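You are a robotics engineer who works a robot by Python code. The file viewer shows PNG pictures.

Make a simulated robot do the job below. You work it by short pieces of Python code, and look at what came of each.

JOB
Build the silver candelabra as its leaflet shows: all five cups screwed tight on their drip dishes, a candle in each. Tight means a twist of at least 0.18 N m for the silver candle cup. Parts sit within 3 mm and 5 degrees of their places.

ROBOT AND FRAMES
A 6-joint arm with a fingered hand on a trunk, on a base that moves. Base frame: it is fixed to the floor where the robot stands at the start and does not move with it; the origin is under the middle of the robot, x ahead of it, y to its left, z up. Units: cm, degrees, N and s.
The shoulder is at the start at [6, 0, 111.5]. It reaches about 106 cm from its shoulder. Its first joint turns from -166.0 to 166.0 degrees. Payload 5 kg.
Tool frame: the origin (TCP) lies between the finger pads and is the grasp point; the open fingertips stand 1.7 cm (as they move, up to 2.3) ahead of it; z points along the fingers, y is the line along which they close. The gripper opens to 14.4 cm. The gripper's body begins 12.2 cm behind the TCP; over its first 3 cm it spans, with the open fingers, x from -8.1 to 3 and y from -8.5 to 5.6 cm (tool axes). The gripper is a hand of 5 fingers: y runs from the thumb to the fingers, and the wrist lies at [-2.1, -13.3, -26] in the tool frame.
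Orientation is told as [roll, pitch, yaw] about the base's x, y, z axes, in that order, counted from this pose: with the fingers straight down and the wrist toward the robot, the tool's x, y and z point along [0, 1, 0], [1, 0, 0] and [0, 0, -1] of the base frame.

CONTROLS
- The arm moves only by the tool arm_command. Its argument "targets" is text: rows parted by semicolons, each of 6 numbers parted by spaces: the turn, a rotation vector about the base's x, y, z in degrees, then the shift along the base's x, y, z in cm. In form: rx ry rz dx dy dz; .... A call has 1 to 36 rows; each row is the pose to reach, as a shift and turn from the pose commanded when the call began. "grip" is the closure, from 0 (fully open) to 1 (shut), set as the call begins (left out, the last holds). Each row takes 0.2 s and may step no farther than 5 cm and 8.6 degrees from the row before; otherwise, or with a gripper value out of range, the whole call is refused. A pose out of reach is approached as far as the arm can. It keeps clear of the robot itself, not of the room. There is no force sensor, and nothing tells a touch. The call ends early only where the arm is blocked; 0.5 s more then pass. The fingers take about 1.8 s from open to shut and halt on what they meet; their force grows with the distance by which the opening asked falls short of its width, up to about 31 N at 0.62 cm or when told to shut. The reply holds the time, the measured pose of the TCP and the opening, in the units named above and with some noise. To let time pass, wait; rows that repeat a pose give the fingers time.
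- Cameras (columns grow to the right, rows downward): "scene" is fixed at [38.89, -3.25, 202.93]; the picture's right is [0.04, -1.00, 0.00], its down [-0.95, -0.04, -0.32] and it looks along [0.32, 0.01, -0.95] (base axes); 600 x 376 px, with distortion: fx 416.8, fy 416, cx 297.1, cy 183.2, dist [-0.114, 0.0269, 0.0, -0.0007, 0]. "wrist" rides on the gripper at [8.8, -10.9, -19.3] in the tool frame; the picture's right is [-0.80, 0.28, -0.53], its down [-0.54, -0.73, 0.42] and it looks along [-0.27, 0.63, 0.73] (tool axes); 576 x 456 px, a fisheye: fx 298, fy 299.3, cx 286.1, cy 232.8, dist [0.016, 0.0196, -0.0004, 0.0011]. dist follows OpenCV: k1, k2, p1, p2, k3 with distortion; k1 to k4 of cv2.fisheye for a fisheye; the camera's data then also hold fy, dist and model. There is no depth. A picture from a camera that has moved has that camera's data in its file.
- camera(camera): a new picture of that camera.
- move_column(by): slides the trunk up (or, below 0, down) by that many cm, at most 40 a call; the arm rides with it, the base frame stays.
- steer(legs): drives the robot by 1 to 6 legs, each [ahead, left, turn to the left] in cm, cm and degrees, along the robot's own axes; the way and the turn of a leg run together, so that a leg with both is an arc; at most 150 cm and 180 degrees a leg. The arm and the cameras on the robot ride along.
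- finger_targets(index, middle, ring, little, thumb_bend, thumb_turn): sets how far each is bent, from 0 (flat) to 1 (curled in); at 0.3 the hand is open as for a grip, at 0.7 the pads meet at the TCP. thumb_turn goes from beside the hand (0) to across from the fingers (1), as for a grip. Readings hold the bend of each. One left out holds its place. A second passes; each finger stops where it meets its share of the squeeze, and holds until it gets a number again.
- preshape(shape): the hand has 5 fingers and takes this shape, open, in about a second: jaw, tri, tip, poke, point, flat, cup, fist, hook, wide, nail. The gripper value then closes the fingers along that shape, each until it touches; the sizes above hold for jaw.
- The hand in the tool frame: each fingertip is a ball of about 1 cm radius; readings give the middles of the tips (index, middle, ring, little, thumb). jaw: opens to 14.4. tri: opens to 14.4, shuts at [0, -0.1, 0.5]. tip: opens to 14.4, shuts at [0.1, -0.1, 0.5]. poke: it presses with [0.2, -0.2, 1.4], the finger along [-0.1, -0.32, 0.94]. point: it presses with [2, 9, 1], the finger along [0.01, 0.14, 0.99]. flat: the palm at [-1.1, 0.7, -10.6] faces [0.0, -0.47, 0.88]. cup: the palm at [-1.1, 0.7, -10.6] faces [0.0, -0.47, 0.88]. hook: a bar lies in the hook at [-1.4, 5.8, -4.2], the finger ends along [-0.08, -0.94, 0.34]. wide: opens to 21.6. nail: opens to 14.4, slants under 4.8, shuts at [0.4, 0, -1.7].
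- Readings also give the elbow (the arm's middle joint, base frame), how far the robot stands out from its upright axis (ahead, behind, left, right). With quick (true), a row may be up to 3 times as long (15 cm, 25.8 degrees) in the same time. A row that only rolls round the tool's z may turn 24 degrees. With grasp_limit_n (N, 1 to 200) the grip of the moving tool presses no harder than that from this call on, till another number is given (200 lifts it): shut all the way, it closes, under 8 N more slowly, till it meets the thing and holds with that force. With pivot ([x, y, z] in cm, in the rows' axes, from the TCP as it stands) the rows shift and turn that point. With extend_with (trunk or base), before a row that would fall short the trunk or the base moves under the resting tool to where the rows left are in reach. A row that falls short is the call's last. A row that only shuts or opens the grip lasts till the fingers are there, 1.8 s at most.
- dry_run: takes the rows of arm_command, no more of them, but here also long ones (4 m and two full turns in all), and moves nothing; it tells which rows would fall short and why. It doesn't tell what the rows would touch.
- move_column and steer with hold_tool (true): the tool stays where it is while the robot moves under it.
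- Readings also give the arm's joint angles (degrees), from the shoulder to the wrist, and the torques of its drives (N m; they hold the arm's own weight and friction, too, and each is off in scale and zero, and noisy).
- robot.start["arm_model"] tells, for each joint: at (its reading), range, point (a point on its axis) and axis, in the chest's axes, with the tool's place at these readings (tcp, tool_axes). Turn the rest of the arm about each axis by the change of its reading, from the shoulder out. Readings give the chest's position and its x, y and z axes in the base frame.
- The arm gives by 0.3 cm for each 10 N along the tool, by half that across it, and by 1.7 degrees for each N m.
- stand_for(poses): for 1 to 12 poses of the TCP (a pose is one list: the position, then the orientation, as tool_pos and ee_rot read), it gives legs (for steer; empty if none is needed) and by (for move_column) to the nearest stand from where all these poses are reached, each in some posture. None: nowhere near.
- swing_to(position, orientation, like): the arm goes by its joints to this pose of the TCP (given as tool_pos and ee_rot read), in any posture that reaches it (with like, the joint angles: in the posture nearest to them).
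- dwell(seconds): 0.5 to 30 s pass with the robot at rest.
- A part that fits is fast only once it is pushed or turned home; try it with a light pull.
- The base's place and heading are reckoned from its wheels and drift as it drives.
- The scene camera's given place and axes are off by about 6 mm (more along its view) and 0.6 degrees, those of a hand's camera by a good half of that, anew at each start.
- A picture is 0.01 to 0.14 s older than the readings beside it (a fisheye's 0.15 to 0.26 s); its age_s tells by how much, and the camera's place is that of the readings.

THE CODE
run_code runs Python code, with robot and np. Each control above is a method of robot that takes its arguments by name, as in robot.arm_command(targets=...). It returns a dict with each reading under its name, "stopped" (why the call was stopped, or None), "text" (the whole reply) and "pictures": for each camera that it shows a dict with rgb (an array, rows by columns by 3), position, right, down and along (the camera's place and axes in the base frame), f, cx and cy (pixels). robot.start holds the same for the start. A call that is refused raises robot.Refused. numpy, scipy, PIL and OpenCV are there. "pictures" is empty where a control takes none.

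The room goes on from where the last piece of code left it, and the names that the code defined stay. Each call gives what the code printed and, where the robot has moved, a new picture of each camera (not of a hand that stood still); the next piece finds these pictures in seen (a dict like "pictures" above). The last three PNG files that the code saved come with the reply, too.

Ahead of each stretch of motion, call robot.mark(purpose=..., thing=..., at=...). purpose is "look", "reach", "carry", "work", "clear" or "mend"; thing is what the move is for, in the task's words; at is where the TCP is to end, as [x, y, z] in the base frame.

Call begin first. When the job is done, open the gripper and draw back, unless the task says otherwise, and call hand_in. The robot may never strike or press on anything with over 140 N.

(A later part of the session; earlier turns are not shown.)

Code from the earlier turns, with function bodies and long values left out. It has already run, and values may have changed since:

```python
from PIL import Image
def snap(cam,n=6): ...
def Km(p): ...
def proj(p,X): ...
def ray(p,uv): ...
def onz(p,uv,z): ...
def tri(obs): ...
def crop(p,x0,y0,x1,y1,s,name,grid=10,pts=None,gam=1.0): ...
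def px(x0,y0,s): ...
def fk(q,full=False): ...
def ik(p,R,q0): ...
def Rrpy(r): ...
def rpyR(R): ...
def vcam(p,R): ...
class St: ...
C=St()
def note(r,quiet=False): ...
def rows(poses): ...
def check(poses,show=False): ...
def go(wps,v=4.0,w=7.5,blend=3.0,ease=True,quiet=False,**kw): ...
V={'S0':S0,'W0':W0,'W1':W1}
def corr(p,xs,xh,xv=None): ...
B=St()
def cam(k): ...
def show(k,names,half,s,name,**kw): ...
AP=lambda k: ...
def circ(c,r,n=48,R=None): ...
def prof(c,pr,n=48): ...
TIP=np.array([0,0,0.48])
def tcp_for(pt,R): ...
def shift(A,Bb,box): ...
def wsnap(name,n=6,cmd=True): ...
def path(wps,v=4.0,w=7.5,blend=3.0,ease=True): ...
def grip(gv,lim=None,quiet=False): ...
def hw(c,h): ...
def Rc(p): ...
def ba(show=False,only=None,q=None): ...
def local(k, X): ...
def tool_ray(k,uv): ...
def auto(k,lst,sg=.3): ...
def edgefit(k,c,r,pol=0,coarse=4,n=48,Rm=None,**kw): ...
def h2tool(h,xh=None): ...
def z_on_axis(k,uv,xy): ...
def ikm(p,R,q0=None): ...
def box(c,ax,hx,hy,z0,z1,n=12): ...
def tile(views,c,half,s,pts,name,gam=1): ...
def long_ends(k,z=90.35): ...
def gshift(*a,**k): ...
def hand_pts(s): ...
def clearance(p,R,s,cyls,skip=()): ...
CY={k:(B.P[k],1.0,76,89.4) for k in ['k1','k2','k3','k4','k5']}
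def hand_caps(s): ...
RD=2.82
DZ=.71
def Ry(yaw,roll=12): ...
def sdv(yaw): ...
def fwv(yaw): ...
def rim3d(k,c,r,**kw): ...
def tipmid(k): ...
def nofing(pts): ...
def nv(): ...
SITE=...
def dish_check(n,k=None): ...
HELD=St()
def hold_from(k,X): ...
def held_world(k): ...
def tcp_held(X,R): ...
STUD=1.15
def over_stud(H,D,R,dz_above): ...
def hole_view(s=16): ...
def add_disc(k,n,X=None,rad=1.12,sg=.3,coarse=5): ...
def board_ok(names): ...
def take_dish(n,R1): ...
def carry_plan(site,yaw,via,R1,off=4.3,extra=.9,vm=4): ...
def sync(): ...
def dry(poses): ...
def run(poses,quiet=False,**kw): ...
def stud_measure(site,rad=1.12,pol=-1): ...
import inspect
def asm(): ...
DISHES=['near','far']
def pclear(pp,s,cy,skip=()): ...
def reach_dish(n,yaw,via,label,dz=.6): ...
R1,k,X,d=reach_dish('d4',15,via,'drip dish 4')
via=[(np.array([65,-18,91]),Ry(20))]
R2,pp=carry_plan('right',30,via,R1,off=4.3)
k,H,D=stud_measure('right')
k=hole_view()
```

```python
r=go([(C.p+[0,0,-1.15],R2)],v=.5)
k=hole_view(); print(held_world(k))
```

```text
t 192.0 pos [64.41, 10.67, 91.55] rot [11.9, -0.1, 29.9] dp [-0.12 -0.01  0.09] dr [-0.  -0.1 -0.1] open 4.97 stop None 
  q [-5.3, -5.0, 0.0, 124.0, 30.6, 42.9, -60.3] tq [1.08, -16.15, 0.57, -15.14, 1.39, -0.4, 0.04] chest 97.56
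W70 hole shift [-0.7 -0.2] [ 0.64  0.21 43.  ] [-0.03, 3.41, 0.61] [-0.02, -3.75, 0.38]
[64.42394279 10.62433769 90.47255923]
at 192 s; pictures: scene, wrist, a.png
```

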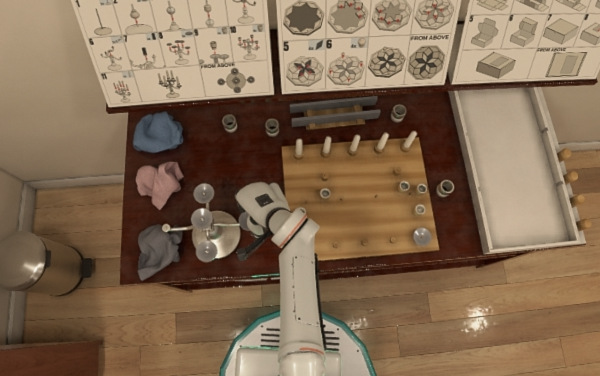

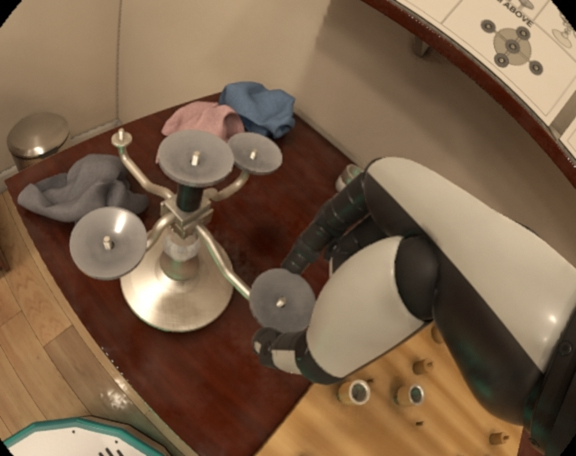

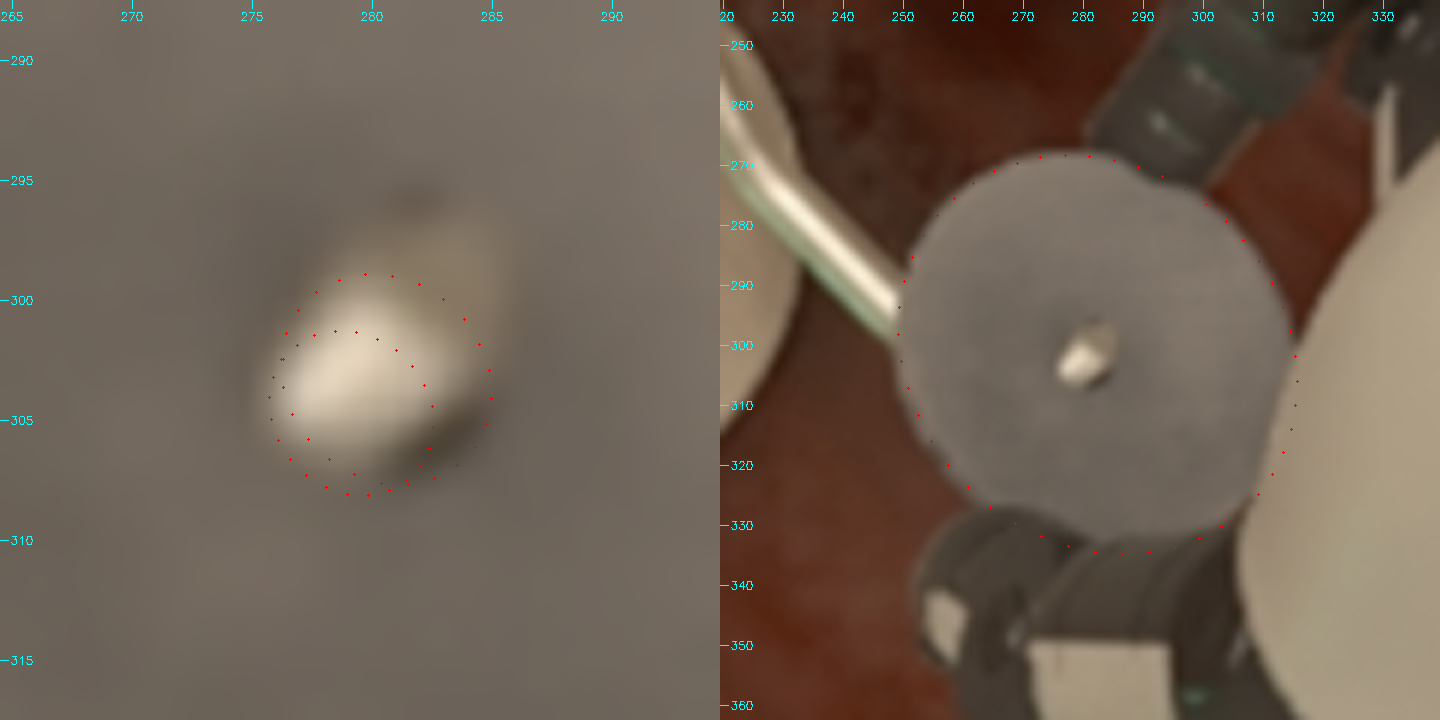

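```python
robot.mark(purpose='clear',thing='drip dish 4',at=(C.p+[0,0,3]).tolist())
r=grip(0.5); k=hole_view(); Hh=held_world(k); print(Hh)
rim=edgefit(k,Hh+[0,0,DZ],RD,0,coarse=3,n=72,mask=nofing); print(rim[0]-proj(cam(k),Hh+[0,0,DZ])[0],rim[1:])
DISHES.append('right')
for yaw in (-30,-15,0,15,20,30,45,60,75):
    R1=Ry(yaw); g=tcp_for(B.P['d5']+[0,0,.6],R1)
    print(yaw,clearance(g,R1,4.7,CY),clearance(g,R1,3.5,CY))
for yaw in (0,20,40,60,75,90,110):
    R=Ry(yaw); cy={k:v for k,v in asm().items() if 'left' not in k}
    p=tcp_held(SITE['left']+[0,0,.42],R)
    print('left',yaw,clearance(p,R,4.7,cy),clearance(p,R,3.5,cy),clearance(p+4.3*sdv(yaw)+[0,0,1.6],R,3.5,cy))
```

```text
t 193.7 pos [64.53, 10.54, 91.51] rot [11.9, -0.1, 29.9] dp [-0.   -0.14  0.05] dr [-0.  -0.1 -0.1] open 7.15 stop None 
  q [-5.2, -4.9, 0.0, 124.0, 30.7, 42.9, -60.5] tq [0.86, -16.32, 0.11, -15.0, 1.27, -0.41, 0.03] chest 97.56
W71 hole shift [-1.  -0.7] [ 0.7   0.25 48.  ] [0.05, 4.62, 0.63] [0.03, -4.63, 0.34]
[64.48790601 10.54397078 90.44582003]
[0.46738891 0.41321388] (np.float64(1.0430536695664552), np.float64(0.1887101152874662), 32)
-30 (np.float64(2.23), 'c5', 0) (np.float64(2.43), 'c5', 0)
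-15 (np.float64(0.78), 'c5', 0) (np.float64(1.27), 'c5', 0)
0 (np.float64(-0.25), 'c5', 0) (np.float64(0.55), 'c5', 0)
15 (np.float64(-0.15), 'c5', 0) (np.float64(0.61), 'c5', 0)
20 (np.float64(0.16), 'c5', 0) (np.float64(0.81), 'c5', 0)
30 (np.float64(0.93), 'c5', 3) (np.float64(0.93), 'c5', 3)
45 (np.float64(0.66), 'c5', 6) (np.float64(0.66), 'c5', 6)
60 (np.float64(0.71), 'c5', 6) (np.float64(0.71), 'c5', 6)
75 (np.float64(1.24), 'c5', 6) (np.float64(1.24), 'c5', 6)
left 0 (np.float64(0.22), 'd_centre', 9) (np.float64(0.22), 'd_centre', 9) (np.float64(-1.23), 'd_centre', 8)
left 20 (np.float64(1.49), 'd_centre', 8) (np.float64(1.49), 'd_centre', 8) (np.float64(-0.81), 'd_centre', 8)
left 40 (np.float64(3.22), 'd_centre', 8) (np.float64(3.22), 'd_centre', 8) (np.float64(0.3), 'd_centre', 12)
left 60 (np.float64(1.99), 'd_centre', 12) (np.float64(2.27), 'd_centre', 12) (np.float64(0.06), 'd_centre', 11)
left 75 (np.float64(1.05), 'd_centre', 12) (np.float64(1.51), 'd_centre', 12) (np.float64(1.15), 'd_centre', 12)
left 90 (np.float64(0.85), 'd_centre', 12) (np.float64(1.39), 'd_centre', 12) (np.float64(2.85), 'd_centre', 12)
left 110 (np.float64(1.83), 'd_centre', 12) (np.float64(2.28), 'd_centre', 12) (np.float64(4.03), 'd_far', 10)
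at 194 s; pictures: scene, wrist, a.png
```

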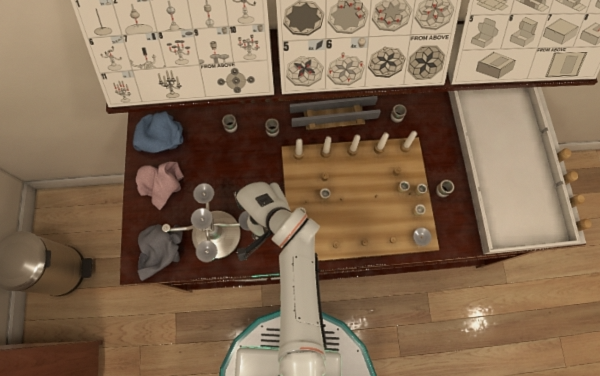

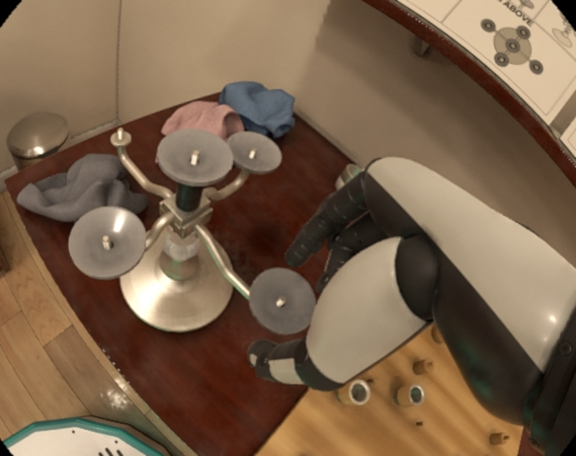

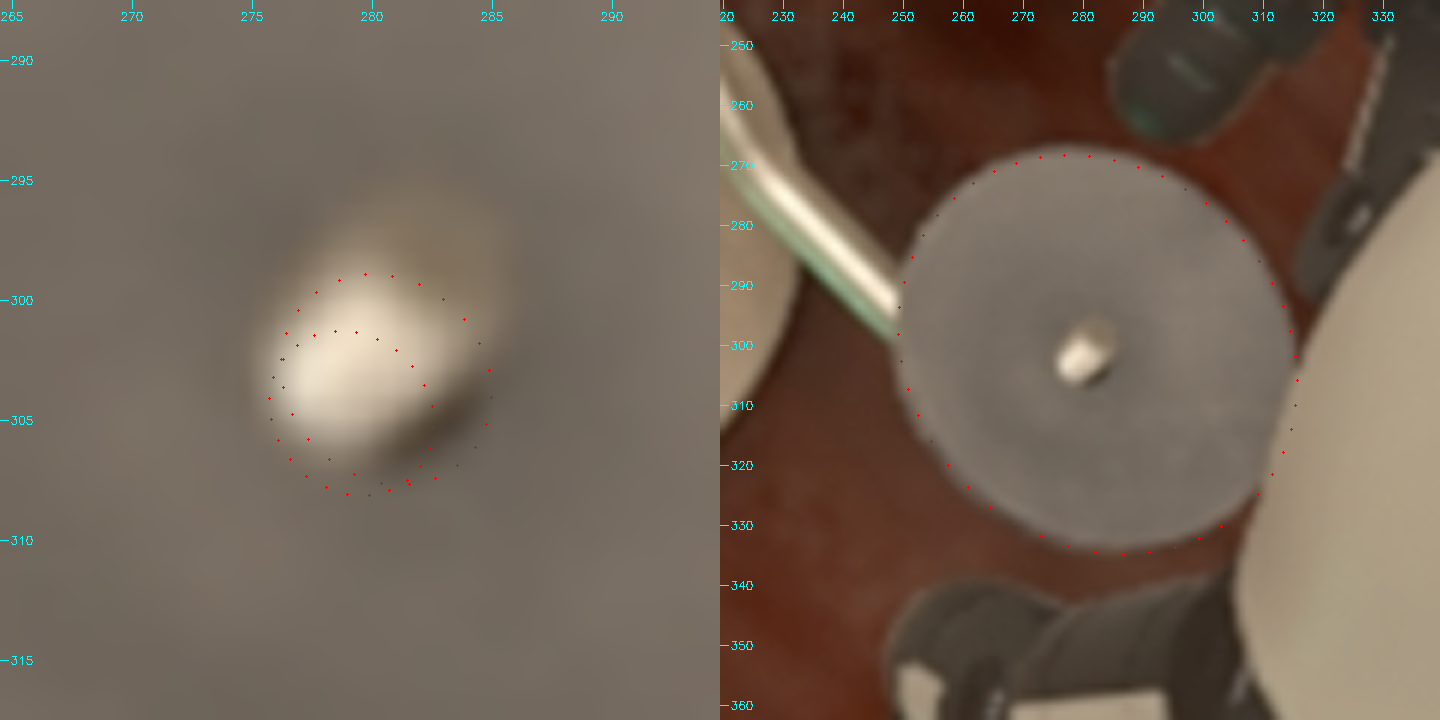

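```python
for yaw in (-25,80,90,100):
    R1=Ry(yaw); g=tcp_for(B.P['d5']+[0,0,.6],R1)
    via=[(C.p+[0,0,3.0],R2),(np.array([65,-2,94.5]),Ry(30+(yaw-30)*.25)),(np.array([65,-26,90]),Ry(30+(yaw-30)*.75))]
    pp=path(via+[(g+[0,.5,7],R1),(g+[0,0,2.5],R1),(g,R1)],v=[3]+[4.2]*len(via)+[3,1.5],blend=2.5)
    check(pp,True); print(yaw,dry(pp),min([clearance(p,R,4.7,{**asm(),**CY}) for p,R in pp[3:]],key=lambda x:x[0]))
sc=cam('S0')
for u in ([446,187],[399,112],[272,126],[230,122]): print(onz(sc,np.array(u,float),80).round(1))
```

```text
check: rows 21 max step 5.1 end [ 49.  19.   0. 114.  51.  32. -77.] min|J6| 32.0 ok
-25 (True, 'every row is in reach') (np.float64(1.73), 'c5', 0)
check: rows 21 max step 11.8 end [  43.   56.    0.   53.  -20.  126. -166.] min|J6| 45.0 ok
80 (True, 'every row is in reach') (np.float64(1.41), 'c5', 6)
check: rows 21 max step 12.7 end [  41.   59.    0.   48.  -29.  134. -177.] min|J6| 45.0 BAD
90 (False, 'would fall short: row 14, 15, 16, 17, 18, 19, 20, 21 (row 14: joint 6 at its end (1 is at the shoulder); short by 1.1 cm and 2.0 degrees; another posture of the arm reaches the last pose; with extend_with the robot looks for a pla') (np.float64(1.65), 'c5', 6)
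check: rows 21 max step 14.1 end [  39.   61.    0.   45.  -39.  142. -190.] min|J6| 45.0 BAD
100 (False, 'would fall short: row 13, 14, 15, 16, 17, 18, 19, 20, 21 (row 13: joint 6 at its end (1 is at the shoulder); short by 1.6 cm and 2.0 degrees; another posture of the arm reaches the last pose; with extend_with the robot looks for a') (np.float64(1.78), 'c5', 6)
[ 80.7 -48.7  80. ]
[106.1 -34.5  80. ]
[98.6  7.2 80. ]
[99.4 21.  80. ]
at 194 s; pictures: scene, wrist
```

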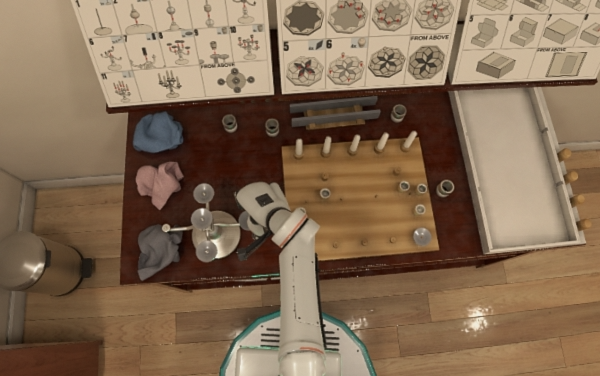

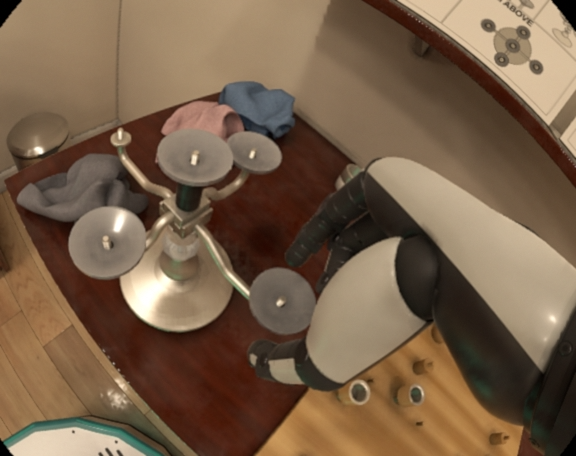

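```python
yaw=-25
via=[(C.p+[0,0,3.0],R2),(np.array([65,-2,94.5]),Ry(30+(yaw-30)*.25)),(np.array([65,-26,90]),Ry(30+(yaw-30)*.75))]
R1,k,X,d=reach_dish('d5',yaw,via,'drip dish 5')
```

```text
check: rows 21 max step 5.1 end [ 49.  19.   0. 114.  51.  32. -77.] min|J6| 32.0 ok
t 198.8 pos [64.94, -40.81, 79.39] rot [11.8, 0.0, -25.2] dp [ 0.11 -0.05  0.11] dr [-0.2  0.1 -0.2] open 7.13 stop None 
  q [48.6, 18.8, 0.0, 114.5, 50.9, 31.3, -76.6] tq [0.56, -25.23, 0.23, -12.91, 1.05, 0.14, 0.09] chest 97.36
W72 hole [ 64.78 -40.66  78.21] vs known [-0.09  0.01  0.  ] [ 1.02  0.19 27.  ] hole-tips [-0.12  0.04 -0.63]
at 199 s; pictures: scene, wrist, a.png
```

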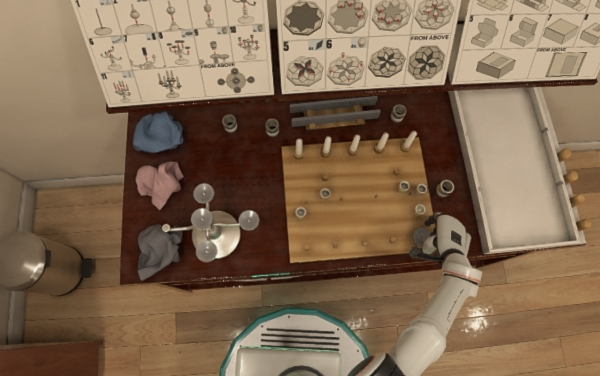

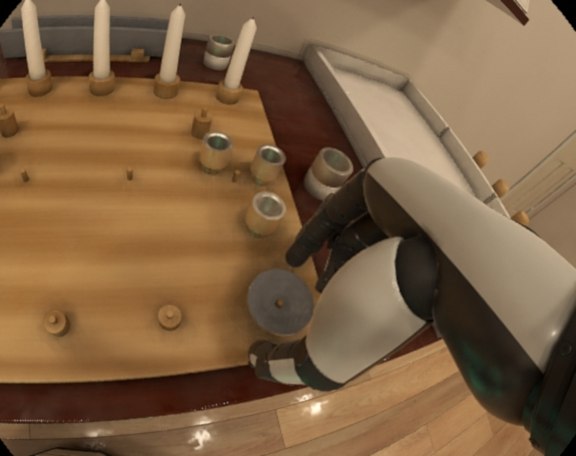

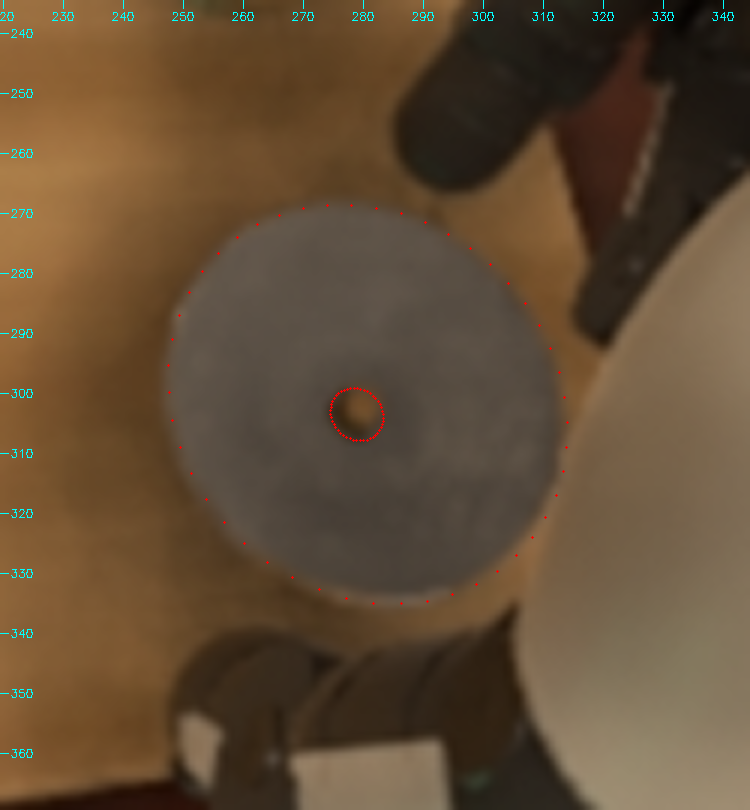

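```python
take_dish('d5',R1)
k=nv(); wsnap(k,8) if 'n' in inspect.signature(wsnap).parameters else wsnap(k)
crop(V[k],190,120,300,245,9,'b.png',grid=10,gam=.8)
yaw=105
via=[(np.array([65,-20,94]),Ry(10)),(np.array([66,5,101]),Ry(50)),(np.array([67,24,101.5]),Ry(85)),(np.array([67.5,34,98.5]),Ry(100))]
R2=Ry(yaw); tgt=tcp_held(SITE['left']+4.3*sdv(yaw)+[0,0,STUD+.9],R2)
wps=[(C.p+[0,0,1.5],R1),(C.p+[0,1.5,8],R1)]+via+[(tgt+[.5,0,2],R2),(tgt,R2)]
pp=path(wps,v=[1,3,4.3,4.3,4.3,4,3,2],blend=2.5); check(pp,True)
print(dry(pp)); pclear(pp,3.55,{**asm(),**CY}); print(pp[-1][0])
for p,R in pp[12:]:
    Hh=p+R@HELD.t; print(Hh.round(1),end=' ')
```

```text
t 200.5 pos [64.93, -40.81, 79.38] rot [11.8, 0.0, -25.2] dp [ 0.1  -0.05  0.1 ] dr [-0.2  0.1 -0.2] open 5.11 stop None 
  q [48.6, 18.8, 0.0, 114.5, 50.9, 31.3, -76.7] tq [0.77, -24.37, 0.23, -13.61, 1.16, 0.18, 0.02] chest 97.36
[[0.01, 3.45, 0.42], [-1.16, -0.61, -7.53], [-3.56, -0.94, -8.56], [-5.17, -1.04, -9.48], [0.03, -3.73, 0.39]]
(array([279.42195044, 303.91668918]), np.float64(0.958245207844072), np.float64(0.11051548113291859), 30)
held [-0.19 -0.14  1.08]
check: rows 29 max step 7.4 end [ -27.   37.    0.   65.    9.   99. -111.] min|J6| 32.0 ok
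(True, 'every row is in reach')
[(0, np.float64(2.04), 'c5', 0), (1, np.float64(2.37), 'c5', 0), (2, np.float64(3.35), 'c5', 0), (3, np.float64(5.18), 'c5', 0), (4, np.float64(6.92), 'c5', 0), (5, np.float64(9.39), 'c5', 0), (6, np.float64(12.83), 'c5', 0), (7, np.float64(15.9), 'c5', 8), (8, np.float64(16.01), 'c2', 0), (9, np.float64(15.12), 'c2', 0), (10, np.float64(15.24), 'c2', 0), (11, np.float64(15.24), 'c1', 0), (12, np.float64(12.71), 'd_right', 0), (13, np.float64(10.03), 'd_right', 0), (14, np.float64(8.65), 'd_right', 0), (15, np.float64(8.54), 'd_right', 0), (16, np.float64(7.36), 'd_centre', 0), (17, np.float64(4.56), 'd_centre', 0), (18, np.float64(3.29), 'd_centre', 0), (19, np.float64(3.6), 'd_centre', 10), (20, np.float64(2.72), 'd_centre', 10), (21, np.float64(2.76), 'd_centre', 10), (22, np.float64(4.35), 'd_centre', 10), (23, np.float64(4.75), 'd_far', 10), (24, np.float64(3.98), 'd_far', 10), (25, np.float64(3.78), 'd_far', 10), (26, np.float64(3.67), 's_left', 10), (27, np.float64(3.63), 's_left', 10), (28, np.float64(3.62), 's_left', 10)]
[65.53968495 34.93778726 93.14214238]
[65.4 -5.6 96.9] [65.6 -1.7 98. ] [65.8  2.2 99.2] [66.   6.2 99.9] [ 66.2  10.  100. ] [ 66.4  13.9 100.1] [ 66.6  17.8 100.2] [ 66.8  21.6 100.3] [67.  25.4 99.9] [67.2 29.  98.9] [67.4 32.5 97.7] [66.8 34.3 95.8] [65.9 34.8 93.5] [65.7 34.8 92.5] [65.6 34.8 92.1] [65.5 34.8 92.1] [65.5 34.8 92. ]
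at 201 s; pictures: scene, wrist, b.png
```

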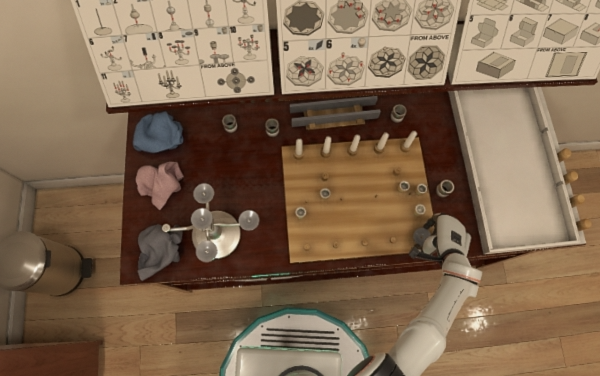

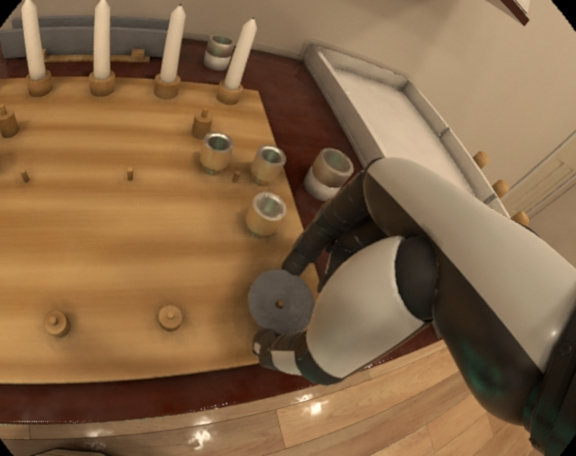

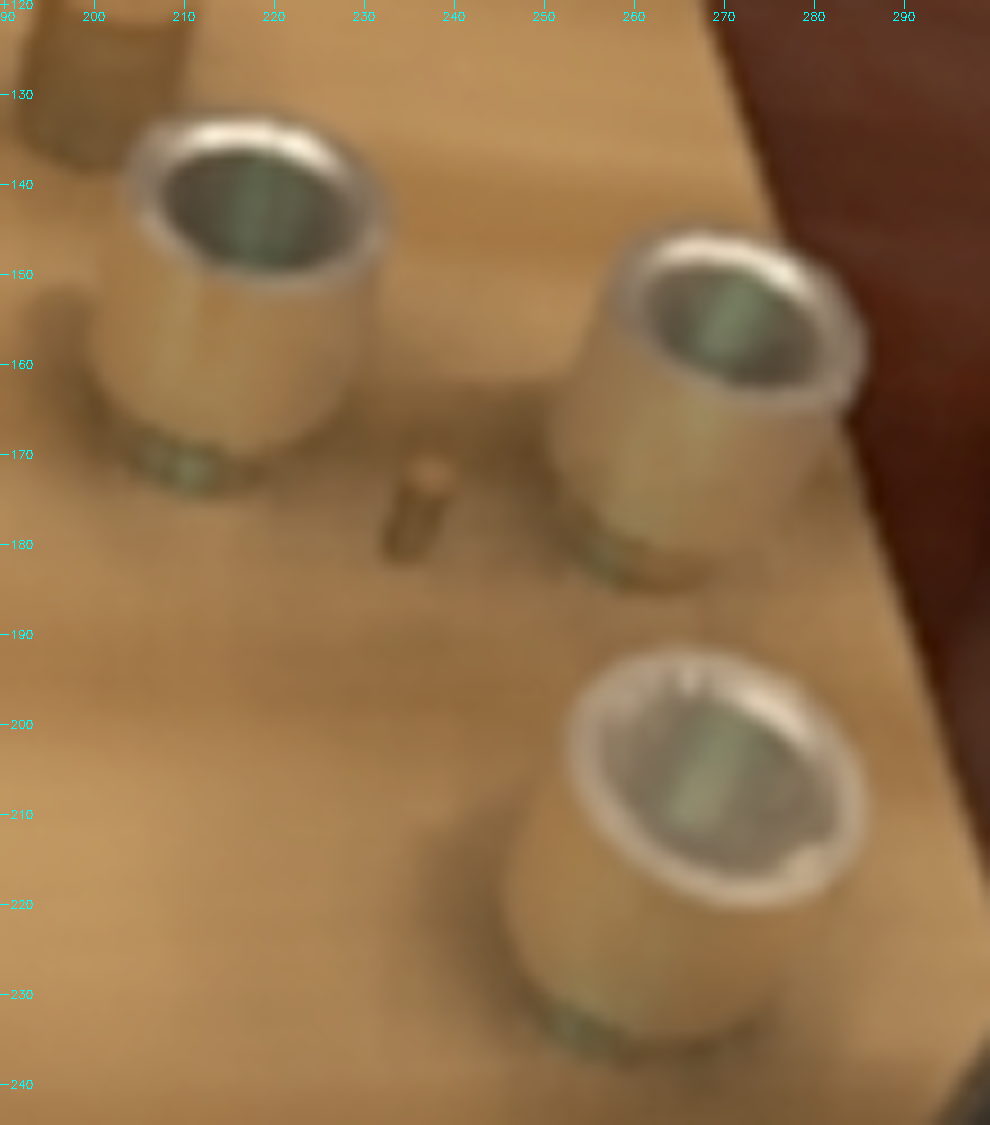

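```python
robot.mark(purpose='carry',thing='drip dish 5',at=tcp_held(SITE['left']+[0,0,.42],R2).tolist())
r=run(pp); k,H,D=stud_measure('left')
```

```text
t 207.3 pos [65.52, 34.98, 93.17] rot [12.0, 0.1, 104.8] dp [-0.02  0.04  0.03] dr [-0.1 -0.  -0.2] open 4.97 stop None 
  q [-27.2, 36.6, 0.0, 66.1, 8.9, 98.3, -110.8] tq [1.11, -32.42, 0.33, -13.93, 2.39, 1.51, -0.05] chest 97.4
W75 hole shift px [ 0.3 -0.5] [ 0.9   0.13 48.  ] rim shift px [1.3 0.7] [ 1.03  0.24 31.  ]
  disc [61.28 33.55 90.  ] vs site [-0.1  -0.13  0.  ] [ 0.98  0.12 48.  ] disc-hole [-4.26 -1.24 -2.06]
at 207 s; pictures: scene, wrist, a.png
```

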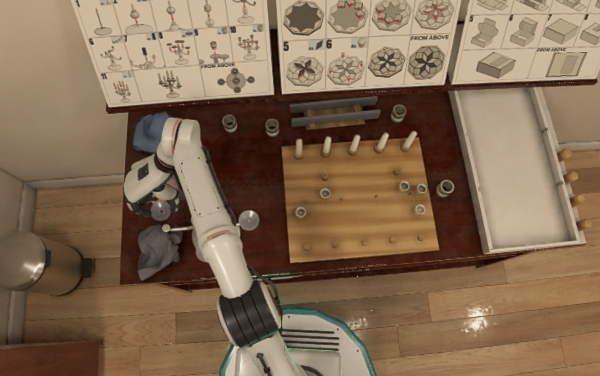

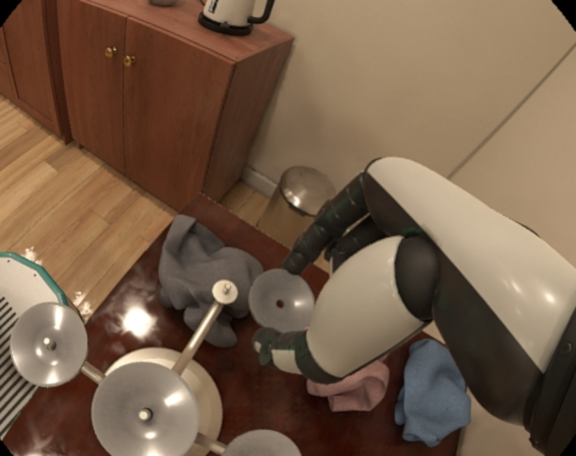

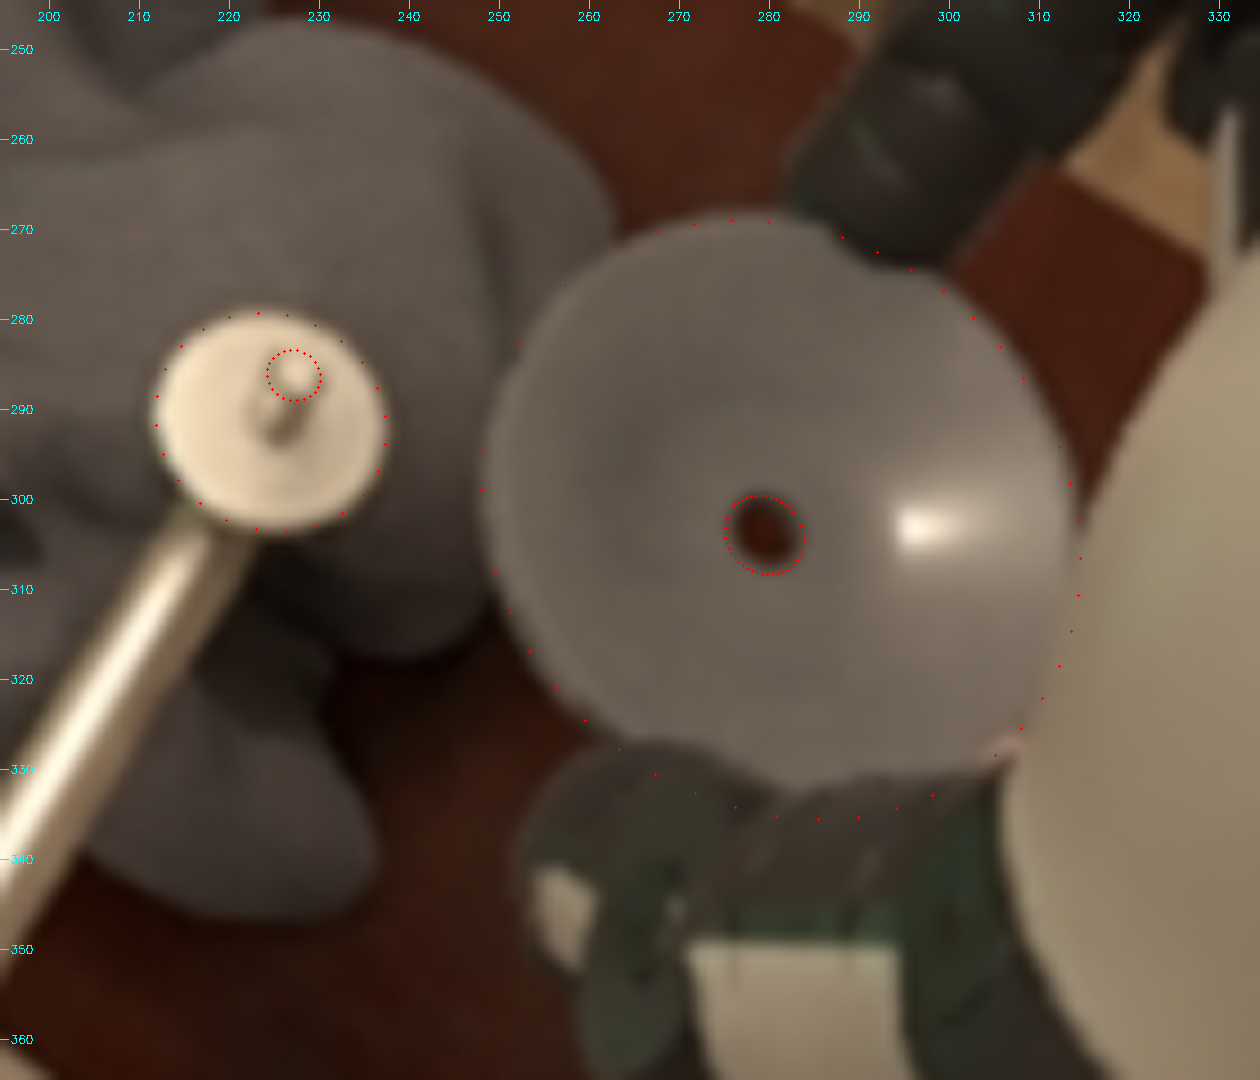

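```python
r=over_stud(H,D,R2,0.35); k=hole_view(); print(held_world(k))
```

```text
t 208.9 pos [61.33, 33.63, 92.5] rot [12.1, 0.2, 104.8] dp [ 0.05 -0.07 -0.08] dr [-0.2  0.  -0.2] open 4.97 stop None 
  q [-28.0, 29.1, 0.0, 78.6, 11.9, 92.7, -111.1] tq [1.03, -30.09, 0.08, -13.68, 2.45, 1.33, 0.02] chest 97.4
W76 hole shift [ 0.8 -1.2] [ 0.78  0.27 45.  ] [-0.1, 3.38, 0.62] [-0.04, -3.62, 0.39]
[61.38493063 33.4898368  91.41662828]
at 209 s; pictures: scene, wrist, a.png
```

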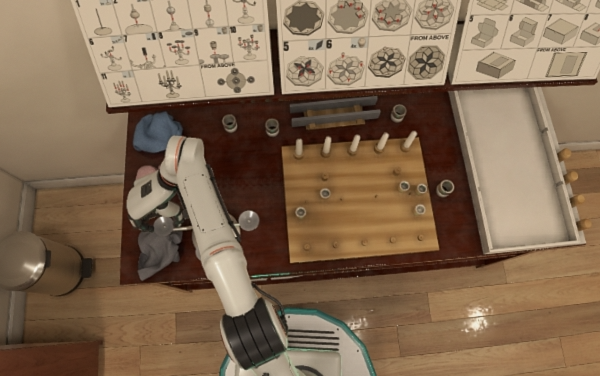

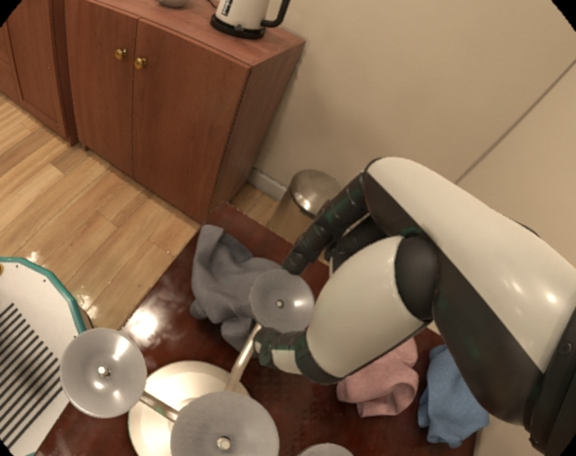

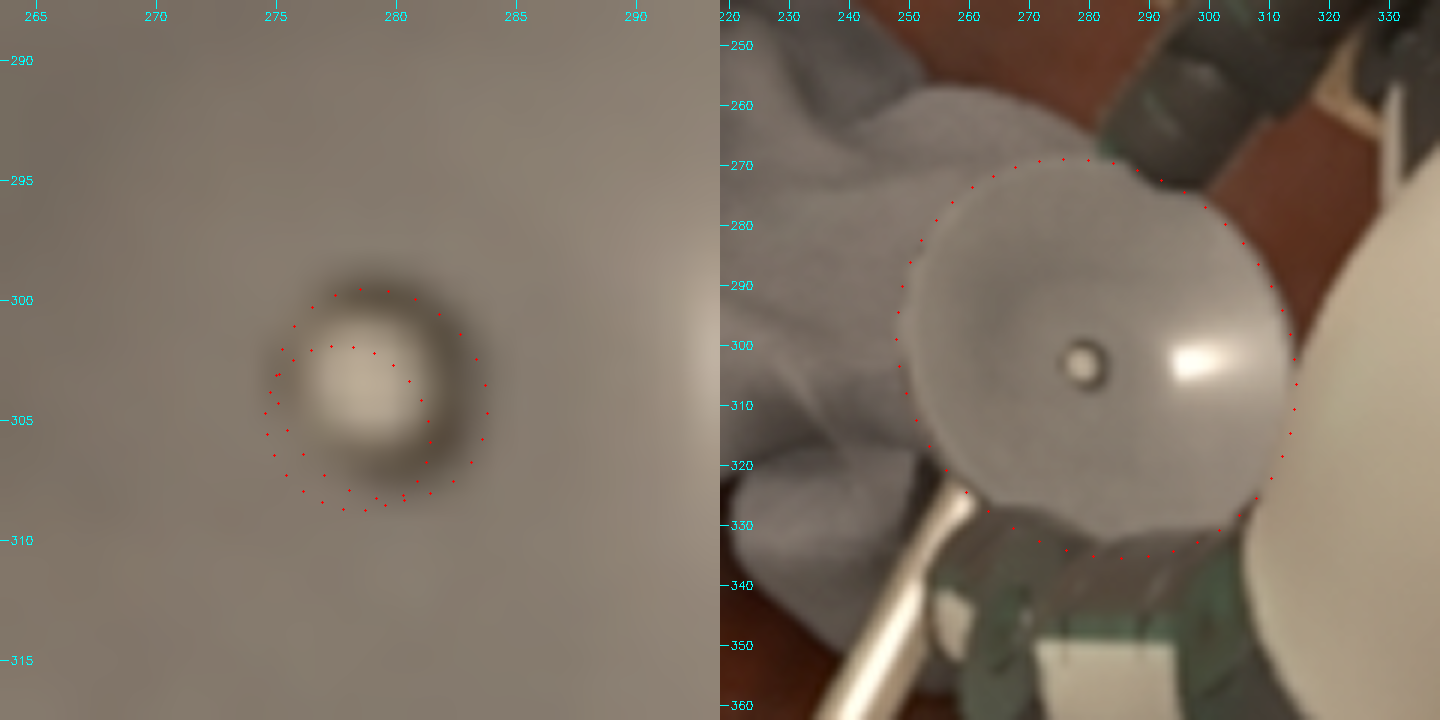

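```python
r=go([(C.p+[0,0,-1.0],R2)],v=.5)
k=hole_view(); print(held_world(k))
```

```text
t 210.2 pos [61.23, 33.72, 91.61] rot [12.0, 0.2, 104.8] dp [-0.05  0.02  0.03] dr [-0.2 -0.1 -0.2] open 4.98 stop None 
  q [-28.0, 29.4, 0.0, 79.6, 12.7, 91.4, -111.3] tq [1.72, -29.26, 0.37, -13.86, 2.2, 1.35, -0.04] chest 97.4
W77 hole shift [0.7 0.5] [ 0.85  0.2  33.  ] [-0.1, 3.38, 0.62] [-0.04, -3.62, 0.39]
[61.29045215 33.52565072 90.54562666]
at 210 s; pictures: scene, wrist, a.png
```

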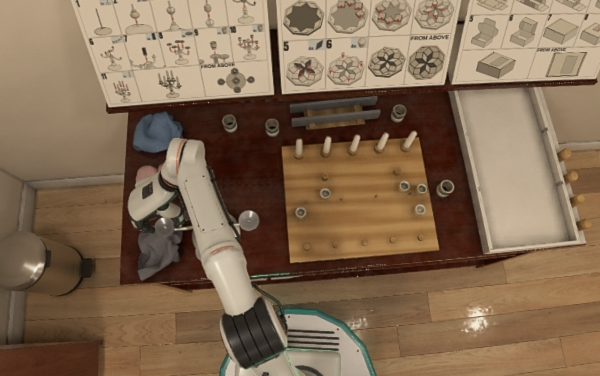

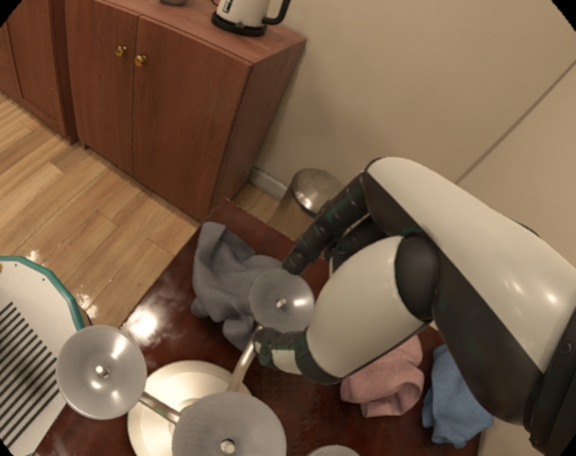

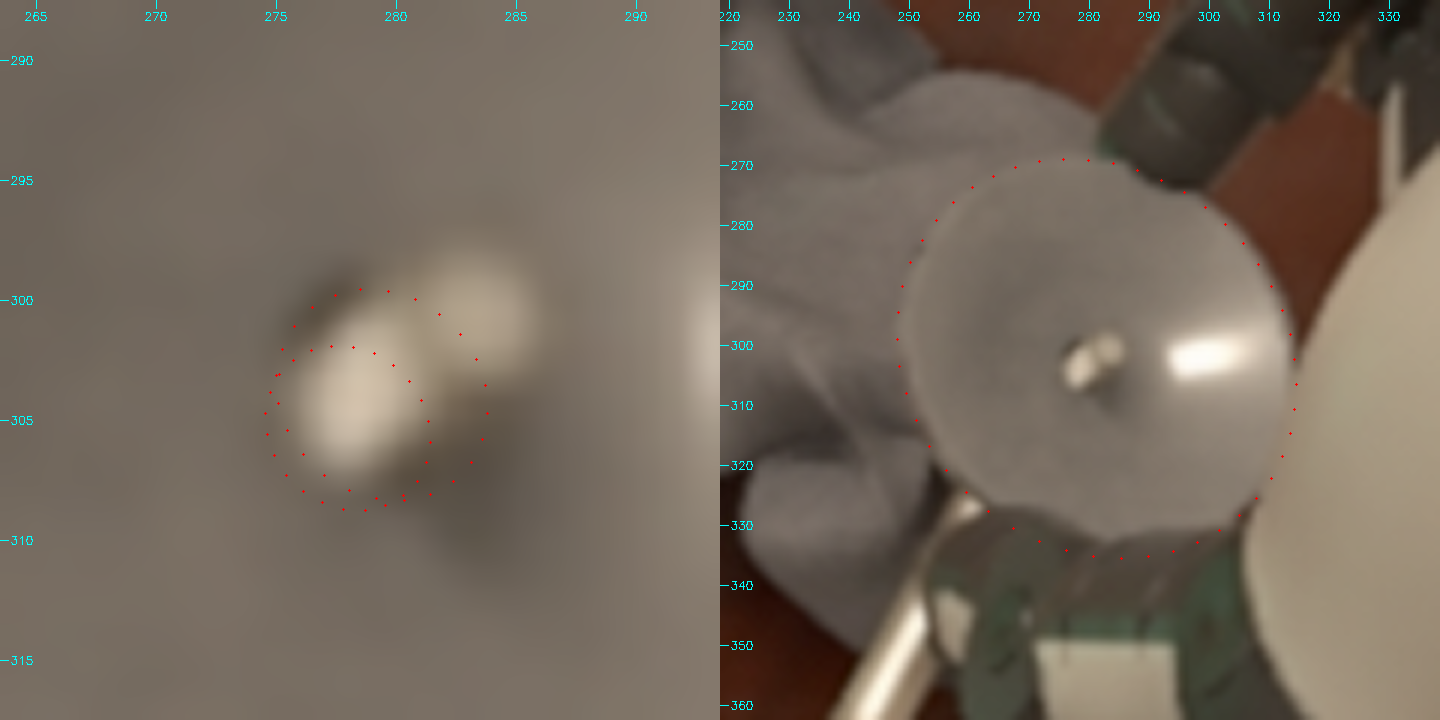

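```python
robot.mark(purpose='clear',thing='drip dish 5',at=(C.p+[0,0,3]).tolist())
r=grip(0.53); k=hole_view(); Hh=held_world(k); print(Hh)
rim=edgefit(k,Hh+[0,0,DZ],RD,0,coarse=3,n=72,mask=nofing); print(rim[0]-proj(cam(k),Hh+[0,0,DZ])[0],rim[1:])
DISHES.append('left')
import time
print(robot.start['arm_model']); print(TIP)
```

```text
t 211.7 pos [61.23, 33.71, 91.59] rot [12.1, 0.2, 104.8] dp [-0.05  0.01  0.01] dr [-0.2  0.  -0.2] open 6.62 stop None 
  q [-28.0, 29.4, 0.0, 79.6, 12.7, 91.4, -111.3] tq [0.78, -29.21, 0.37, -14.48, 2.33, 1.32, 0.02] chest 97.4
W78 hole shift [ 3.  -1.4] [ 1.03  0.35 39.  ] [-0.01, 4.38, 0.53] [0.0, -4.44, 0.44]
[61.28800555 33.51726033 90.53145609]
[ 1.04447963 -1.01146613] (np.float64(0.9960976736977228), np.float64(0.19253701522127045), 30)
{'at': [64.88, 18.79, 0.0, 91.88, 20.75, 68.83, -101.85], 'range': [[-164.0, 164.0], [-84.0, 118.0], [0.0, 0.0], [2.0, 147.0], [-164.0, 164.0], [-164.0, 164.0], [-172.0, 172.0]], 'point': [[5.96, 0.09, -17.14], [5.96, 0.11, 0.03], [7.4, -2.98, 10.08], [12.35, -13.53, 32.27], [18.15, -25.9, 31.31], [29.24, -49.55, 21.49], [33.45, -49.55, 15.9]], 'axis': [[0.0004, -0.001, -1.0], [0.9054, 0.4245, -0.0001], [0.0, 0.0, 0.0], [0.9054, 0.4245, -0.0001], [0.3973, -0.8475, -0.352], [0.9778, -0.1779, 0.111], [0.6021, -0.0009, -0.7985]], 'slides': [False, False, False, False, False, False, False], 'tcp': [42.58, -47.45, -4.53], 'tool_axes': [[0.0002, 1.0, -0.001], [1.0, -0.0002, 0.0003], [0.0003, -0.001, -1.0]]}
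[0.   0.   0.48]
at 212 s; pictures: scene, wrist, a.png
```

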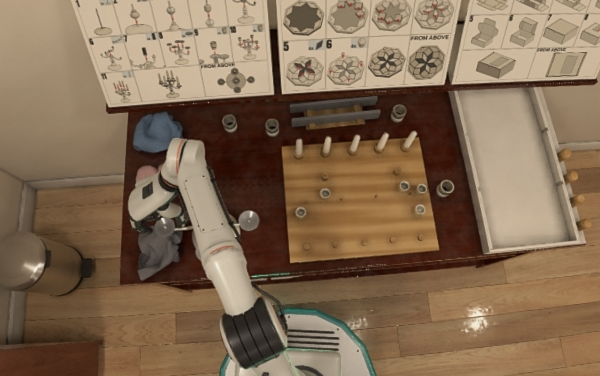

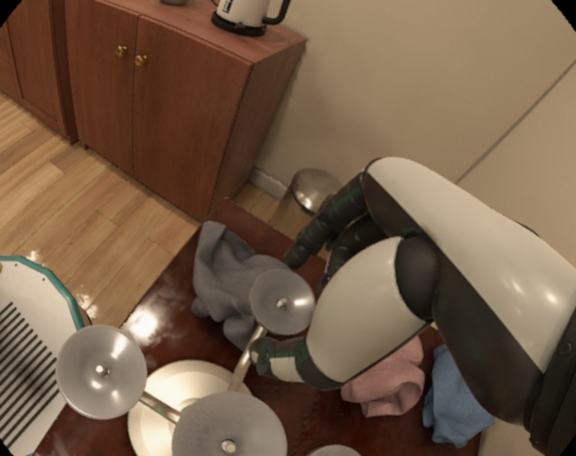

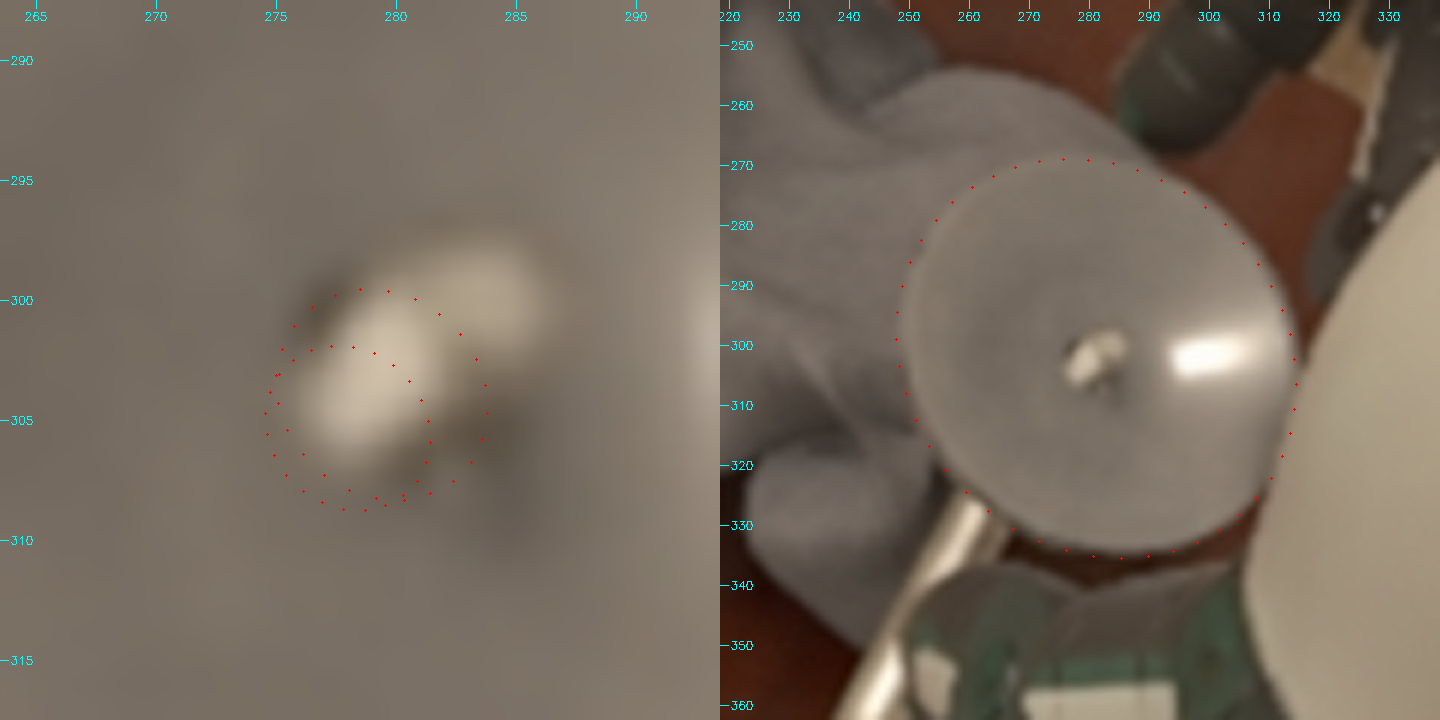

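```python
CUPH=3.9
def cuptop(s): return SITE[s]+[0,0,.42+CUPH]
CUPSON=['centre','near','far','left','right']
for s in ('centre','near','far','left','right'):
    cy={k:v for k,v in asm().items() if s not in k and not (s=='centre' and k in('rod','sleeve'))}
    for k_ in list(cy):
        if k_.startswith('c_'): c,r_,z0,z1=cy[k_]; cy[k_]=(c,r_,z0,c[2]+.42+CUPH)
    print(s)
    out=[]
    for yaw in range(150,-211,-20):
        R=Ry(yaw,0); p=tcp_for(cuptop(s)-[0,0,.9],R)
        a=clearance(p,R,2.35,cy); b=clearance(p,R,3.2,cy)
        out.append('%d:%.1f/%.1f%s%d'%(yaw,a[0],b[0],b[1][:4],b[2]))
    print('  '+'  '.join(out))
CUPSON=[]
k='W74' if 'W74' in V else 'W73'
cm=cam(k)
ims=[]
for n in ('c5','c3','c4'):
    X0=B.P[n].copy()
    if n=='c3': X0[:2]=[80.3,-35]
    f=edgefit(k,X0,1.12,1,coarse=4); X=onz(cm,f[0],80.42); print(n,X.round(2),np.round(f[1:],2))
    u=proj(cm,X-[0,0,1.6])[0].astype(int)
    ims.append(crop(V[k],u[0]-24,u[1]-28,u[0]+24,u[1]+28,10,None,pts=proj(cm,prof(X,[(1.12,0),(1.5,0),(1.57,-2.7),(1.05,-3.87)],24)),grid=10,gam=.8))
Image.fromarray(np.hstack(ims)).save('a.png')
```

```text
centre
  150:4.5/4.2c_ne0  130:5.3/5.1c_ne0  110:6.0/6.1c_ne0  90:6.2/6.3c_ne10  70:5.4/5.3c_ne10  50:4.7/4.4c_ne10  30:4.0/3.6c_ne10  10:3.7/3.3c_ne10  -10:3.9/3.5c_ne10  -30:4.5/4.2c_ne10  -50:5.3/5.1c_ne10  -70:6.0/6.1c_ne10  -90:6.2/6.3c_ne0  -110:5.4/5.3c_ne0  -130:4.7/4.4c_ne0  -150:4.0/3.7c_fa10  -170:3.8/3.3c_fa10  -190:3.9/3.5c_fa10  -210:4.5/4.2c_ne0
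near
  150:1.4/1.1d_ce10  130:2.2/2.2c_ce8  110:0.8/0.8c_ce8  90:0.4/0.4c_ce8  70:0.1/0.1c_ce8  50:-0.5/-0.5c_ce6  30:0.3/0.3c_ce6  10:0.0/-0.5d_ce0  -10:0.2/-0.2d_ce0  -30:1.3/1.0d_ce0  -50:2.7/2.7d_ce0  -70:4.1/4.3d_ce0  -90:4.3/4.5d_ce10  -110:3.1/3.2d_ce10  -130:1.7/1.5d_ce10  -150:0.5/-0.0d_ce10  -170:-0.1/-0.8d_ce10  -190:0.3/-0.3d_ce10  -210:1.4/1.1d_ce10
far
  150:1.3/1.1d_ce0  130:2.7/2.7d_ce0  110:4.1/4.3d_ce0  90:4.4/4.5d_ce10  70:3.2/3.2d_ce10  50:1.8/1.6d_ce10  30:0.6/0.0d_ce10  10:-0.0/-0.8d_ce10  -10:0.3/-0.2d_ce10  -30:1.4/1.2d_ce10  -50:2.2/2.2c_ce8  -70:0.9/0.9c_ce8  -90:0.4/0.4c_ce8  -110:0.1/0.1c_ce8  -130:-0.4/-0.4c_ce6  -150:0.4/0.4c_ce6  -170:0.1/-0.5d_ce0  -190:0.3/-0.2d_ce0  -210:1.3/1.1d_ce0
left
  150:5.2/5.1d_ce12  130:3.8/3.6d_ce12  110:2.9/2.5d_ce11  90:2.8/2.3d_ce11  70:3.5/3.2d_ce11  50:4.8/4.7d_ce12  30:3.5/3.5d_ce8  10:2.8/2.8d_ce8  -10:1.8/1.8d_ce8  -30:1.6/1.6d_ce8  -50:2.0/2.0d_ce6  -70:2.7/2.7d_ce3  -90:2.7/2.4d_ce1  -110:3.1/2.9d_ce1  -130:4.4/4.3d_ce1  -150:6.1/6.1d_ce1  -170:7.8/7.9d_ce2  -190:6.8/6.8d_fa10  -210:5.2/5.1d_ce12
right
  150:1.6/1.6d_ce8  130:2.0/2.0d_ce6  110:2.7/2.7d_ce3  90:2.7/2.4d_ce1  70:3.1/2.9d_ce1  50:4.4/4.3d_ce1  30:6.1/6.1d_ce1  10:7.8/7.9d_fa0  -10:6.8/6.8d_ne10  -30:5.2/5.1d_ce12  -50:3.8/3.5d_ce12  -70:2.9/2.5d_ce11  -90:2.8/2.3d_ce11  -110:3.5/3.2d_ce11  -130:4.8/4.7d_ce12  -150:3.5/3.5d_ce8  -170:2.8/2.8d_ce8  -190:1.8/1.8d_ce8  -210:1.6/1.6d_ce8
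c5 [ 72.81 -39.87  80.42] [ 0.97  0.23 41.  ]
c3 [ 80.07 -35.19  80.42] [ 0.95  0.14 46.  ]
c4 [ 79.51 -40.7   80.42] [ 0.94  0.13 48.  ]
at 212 s; pictures: a.png
```

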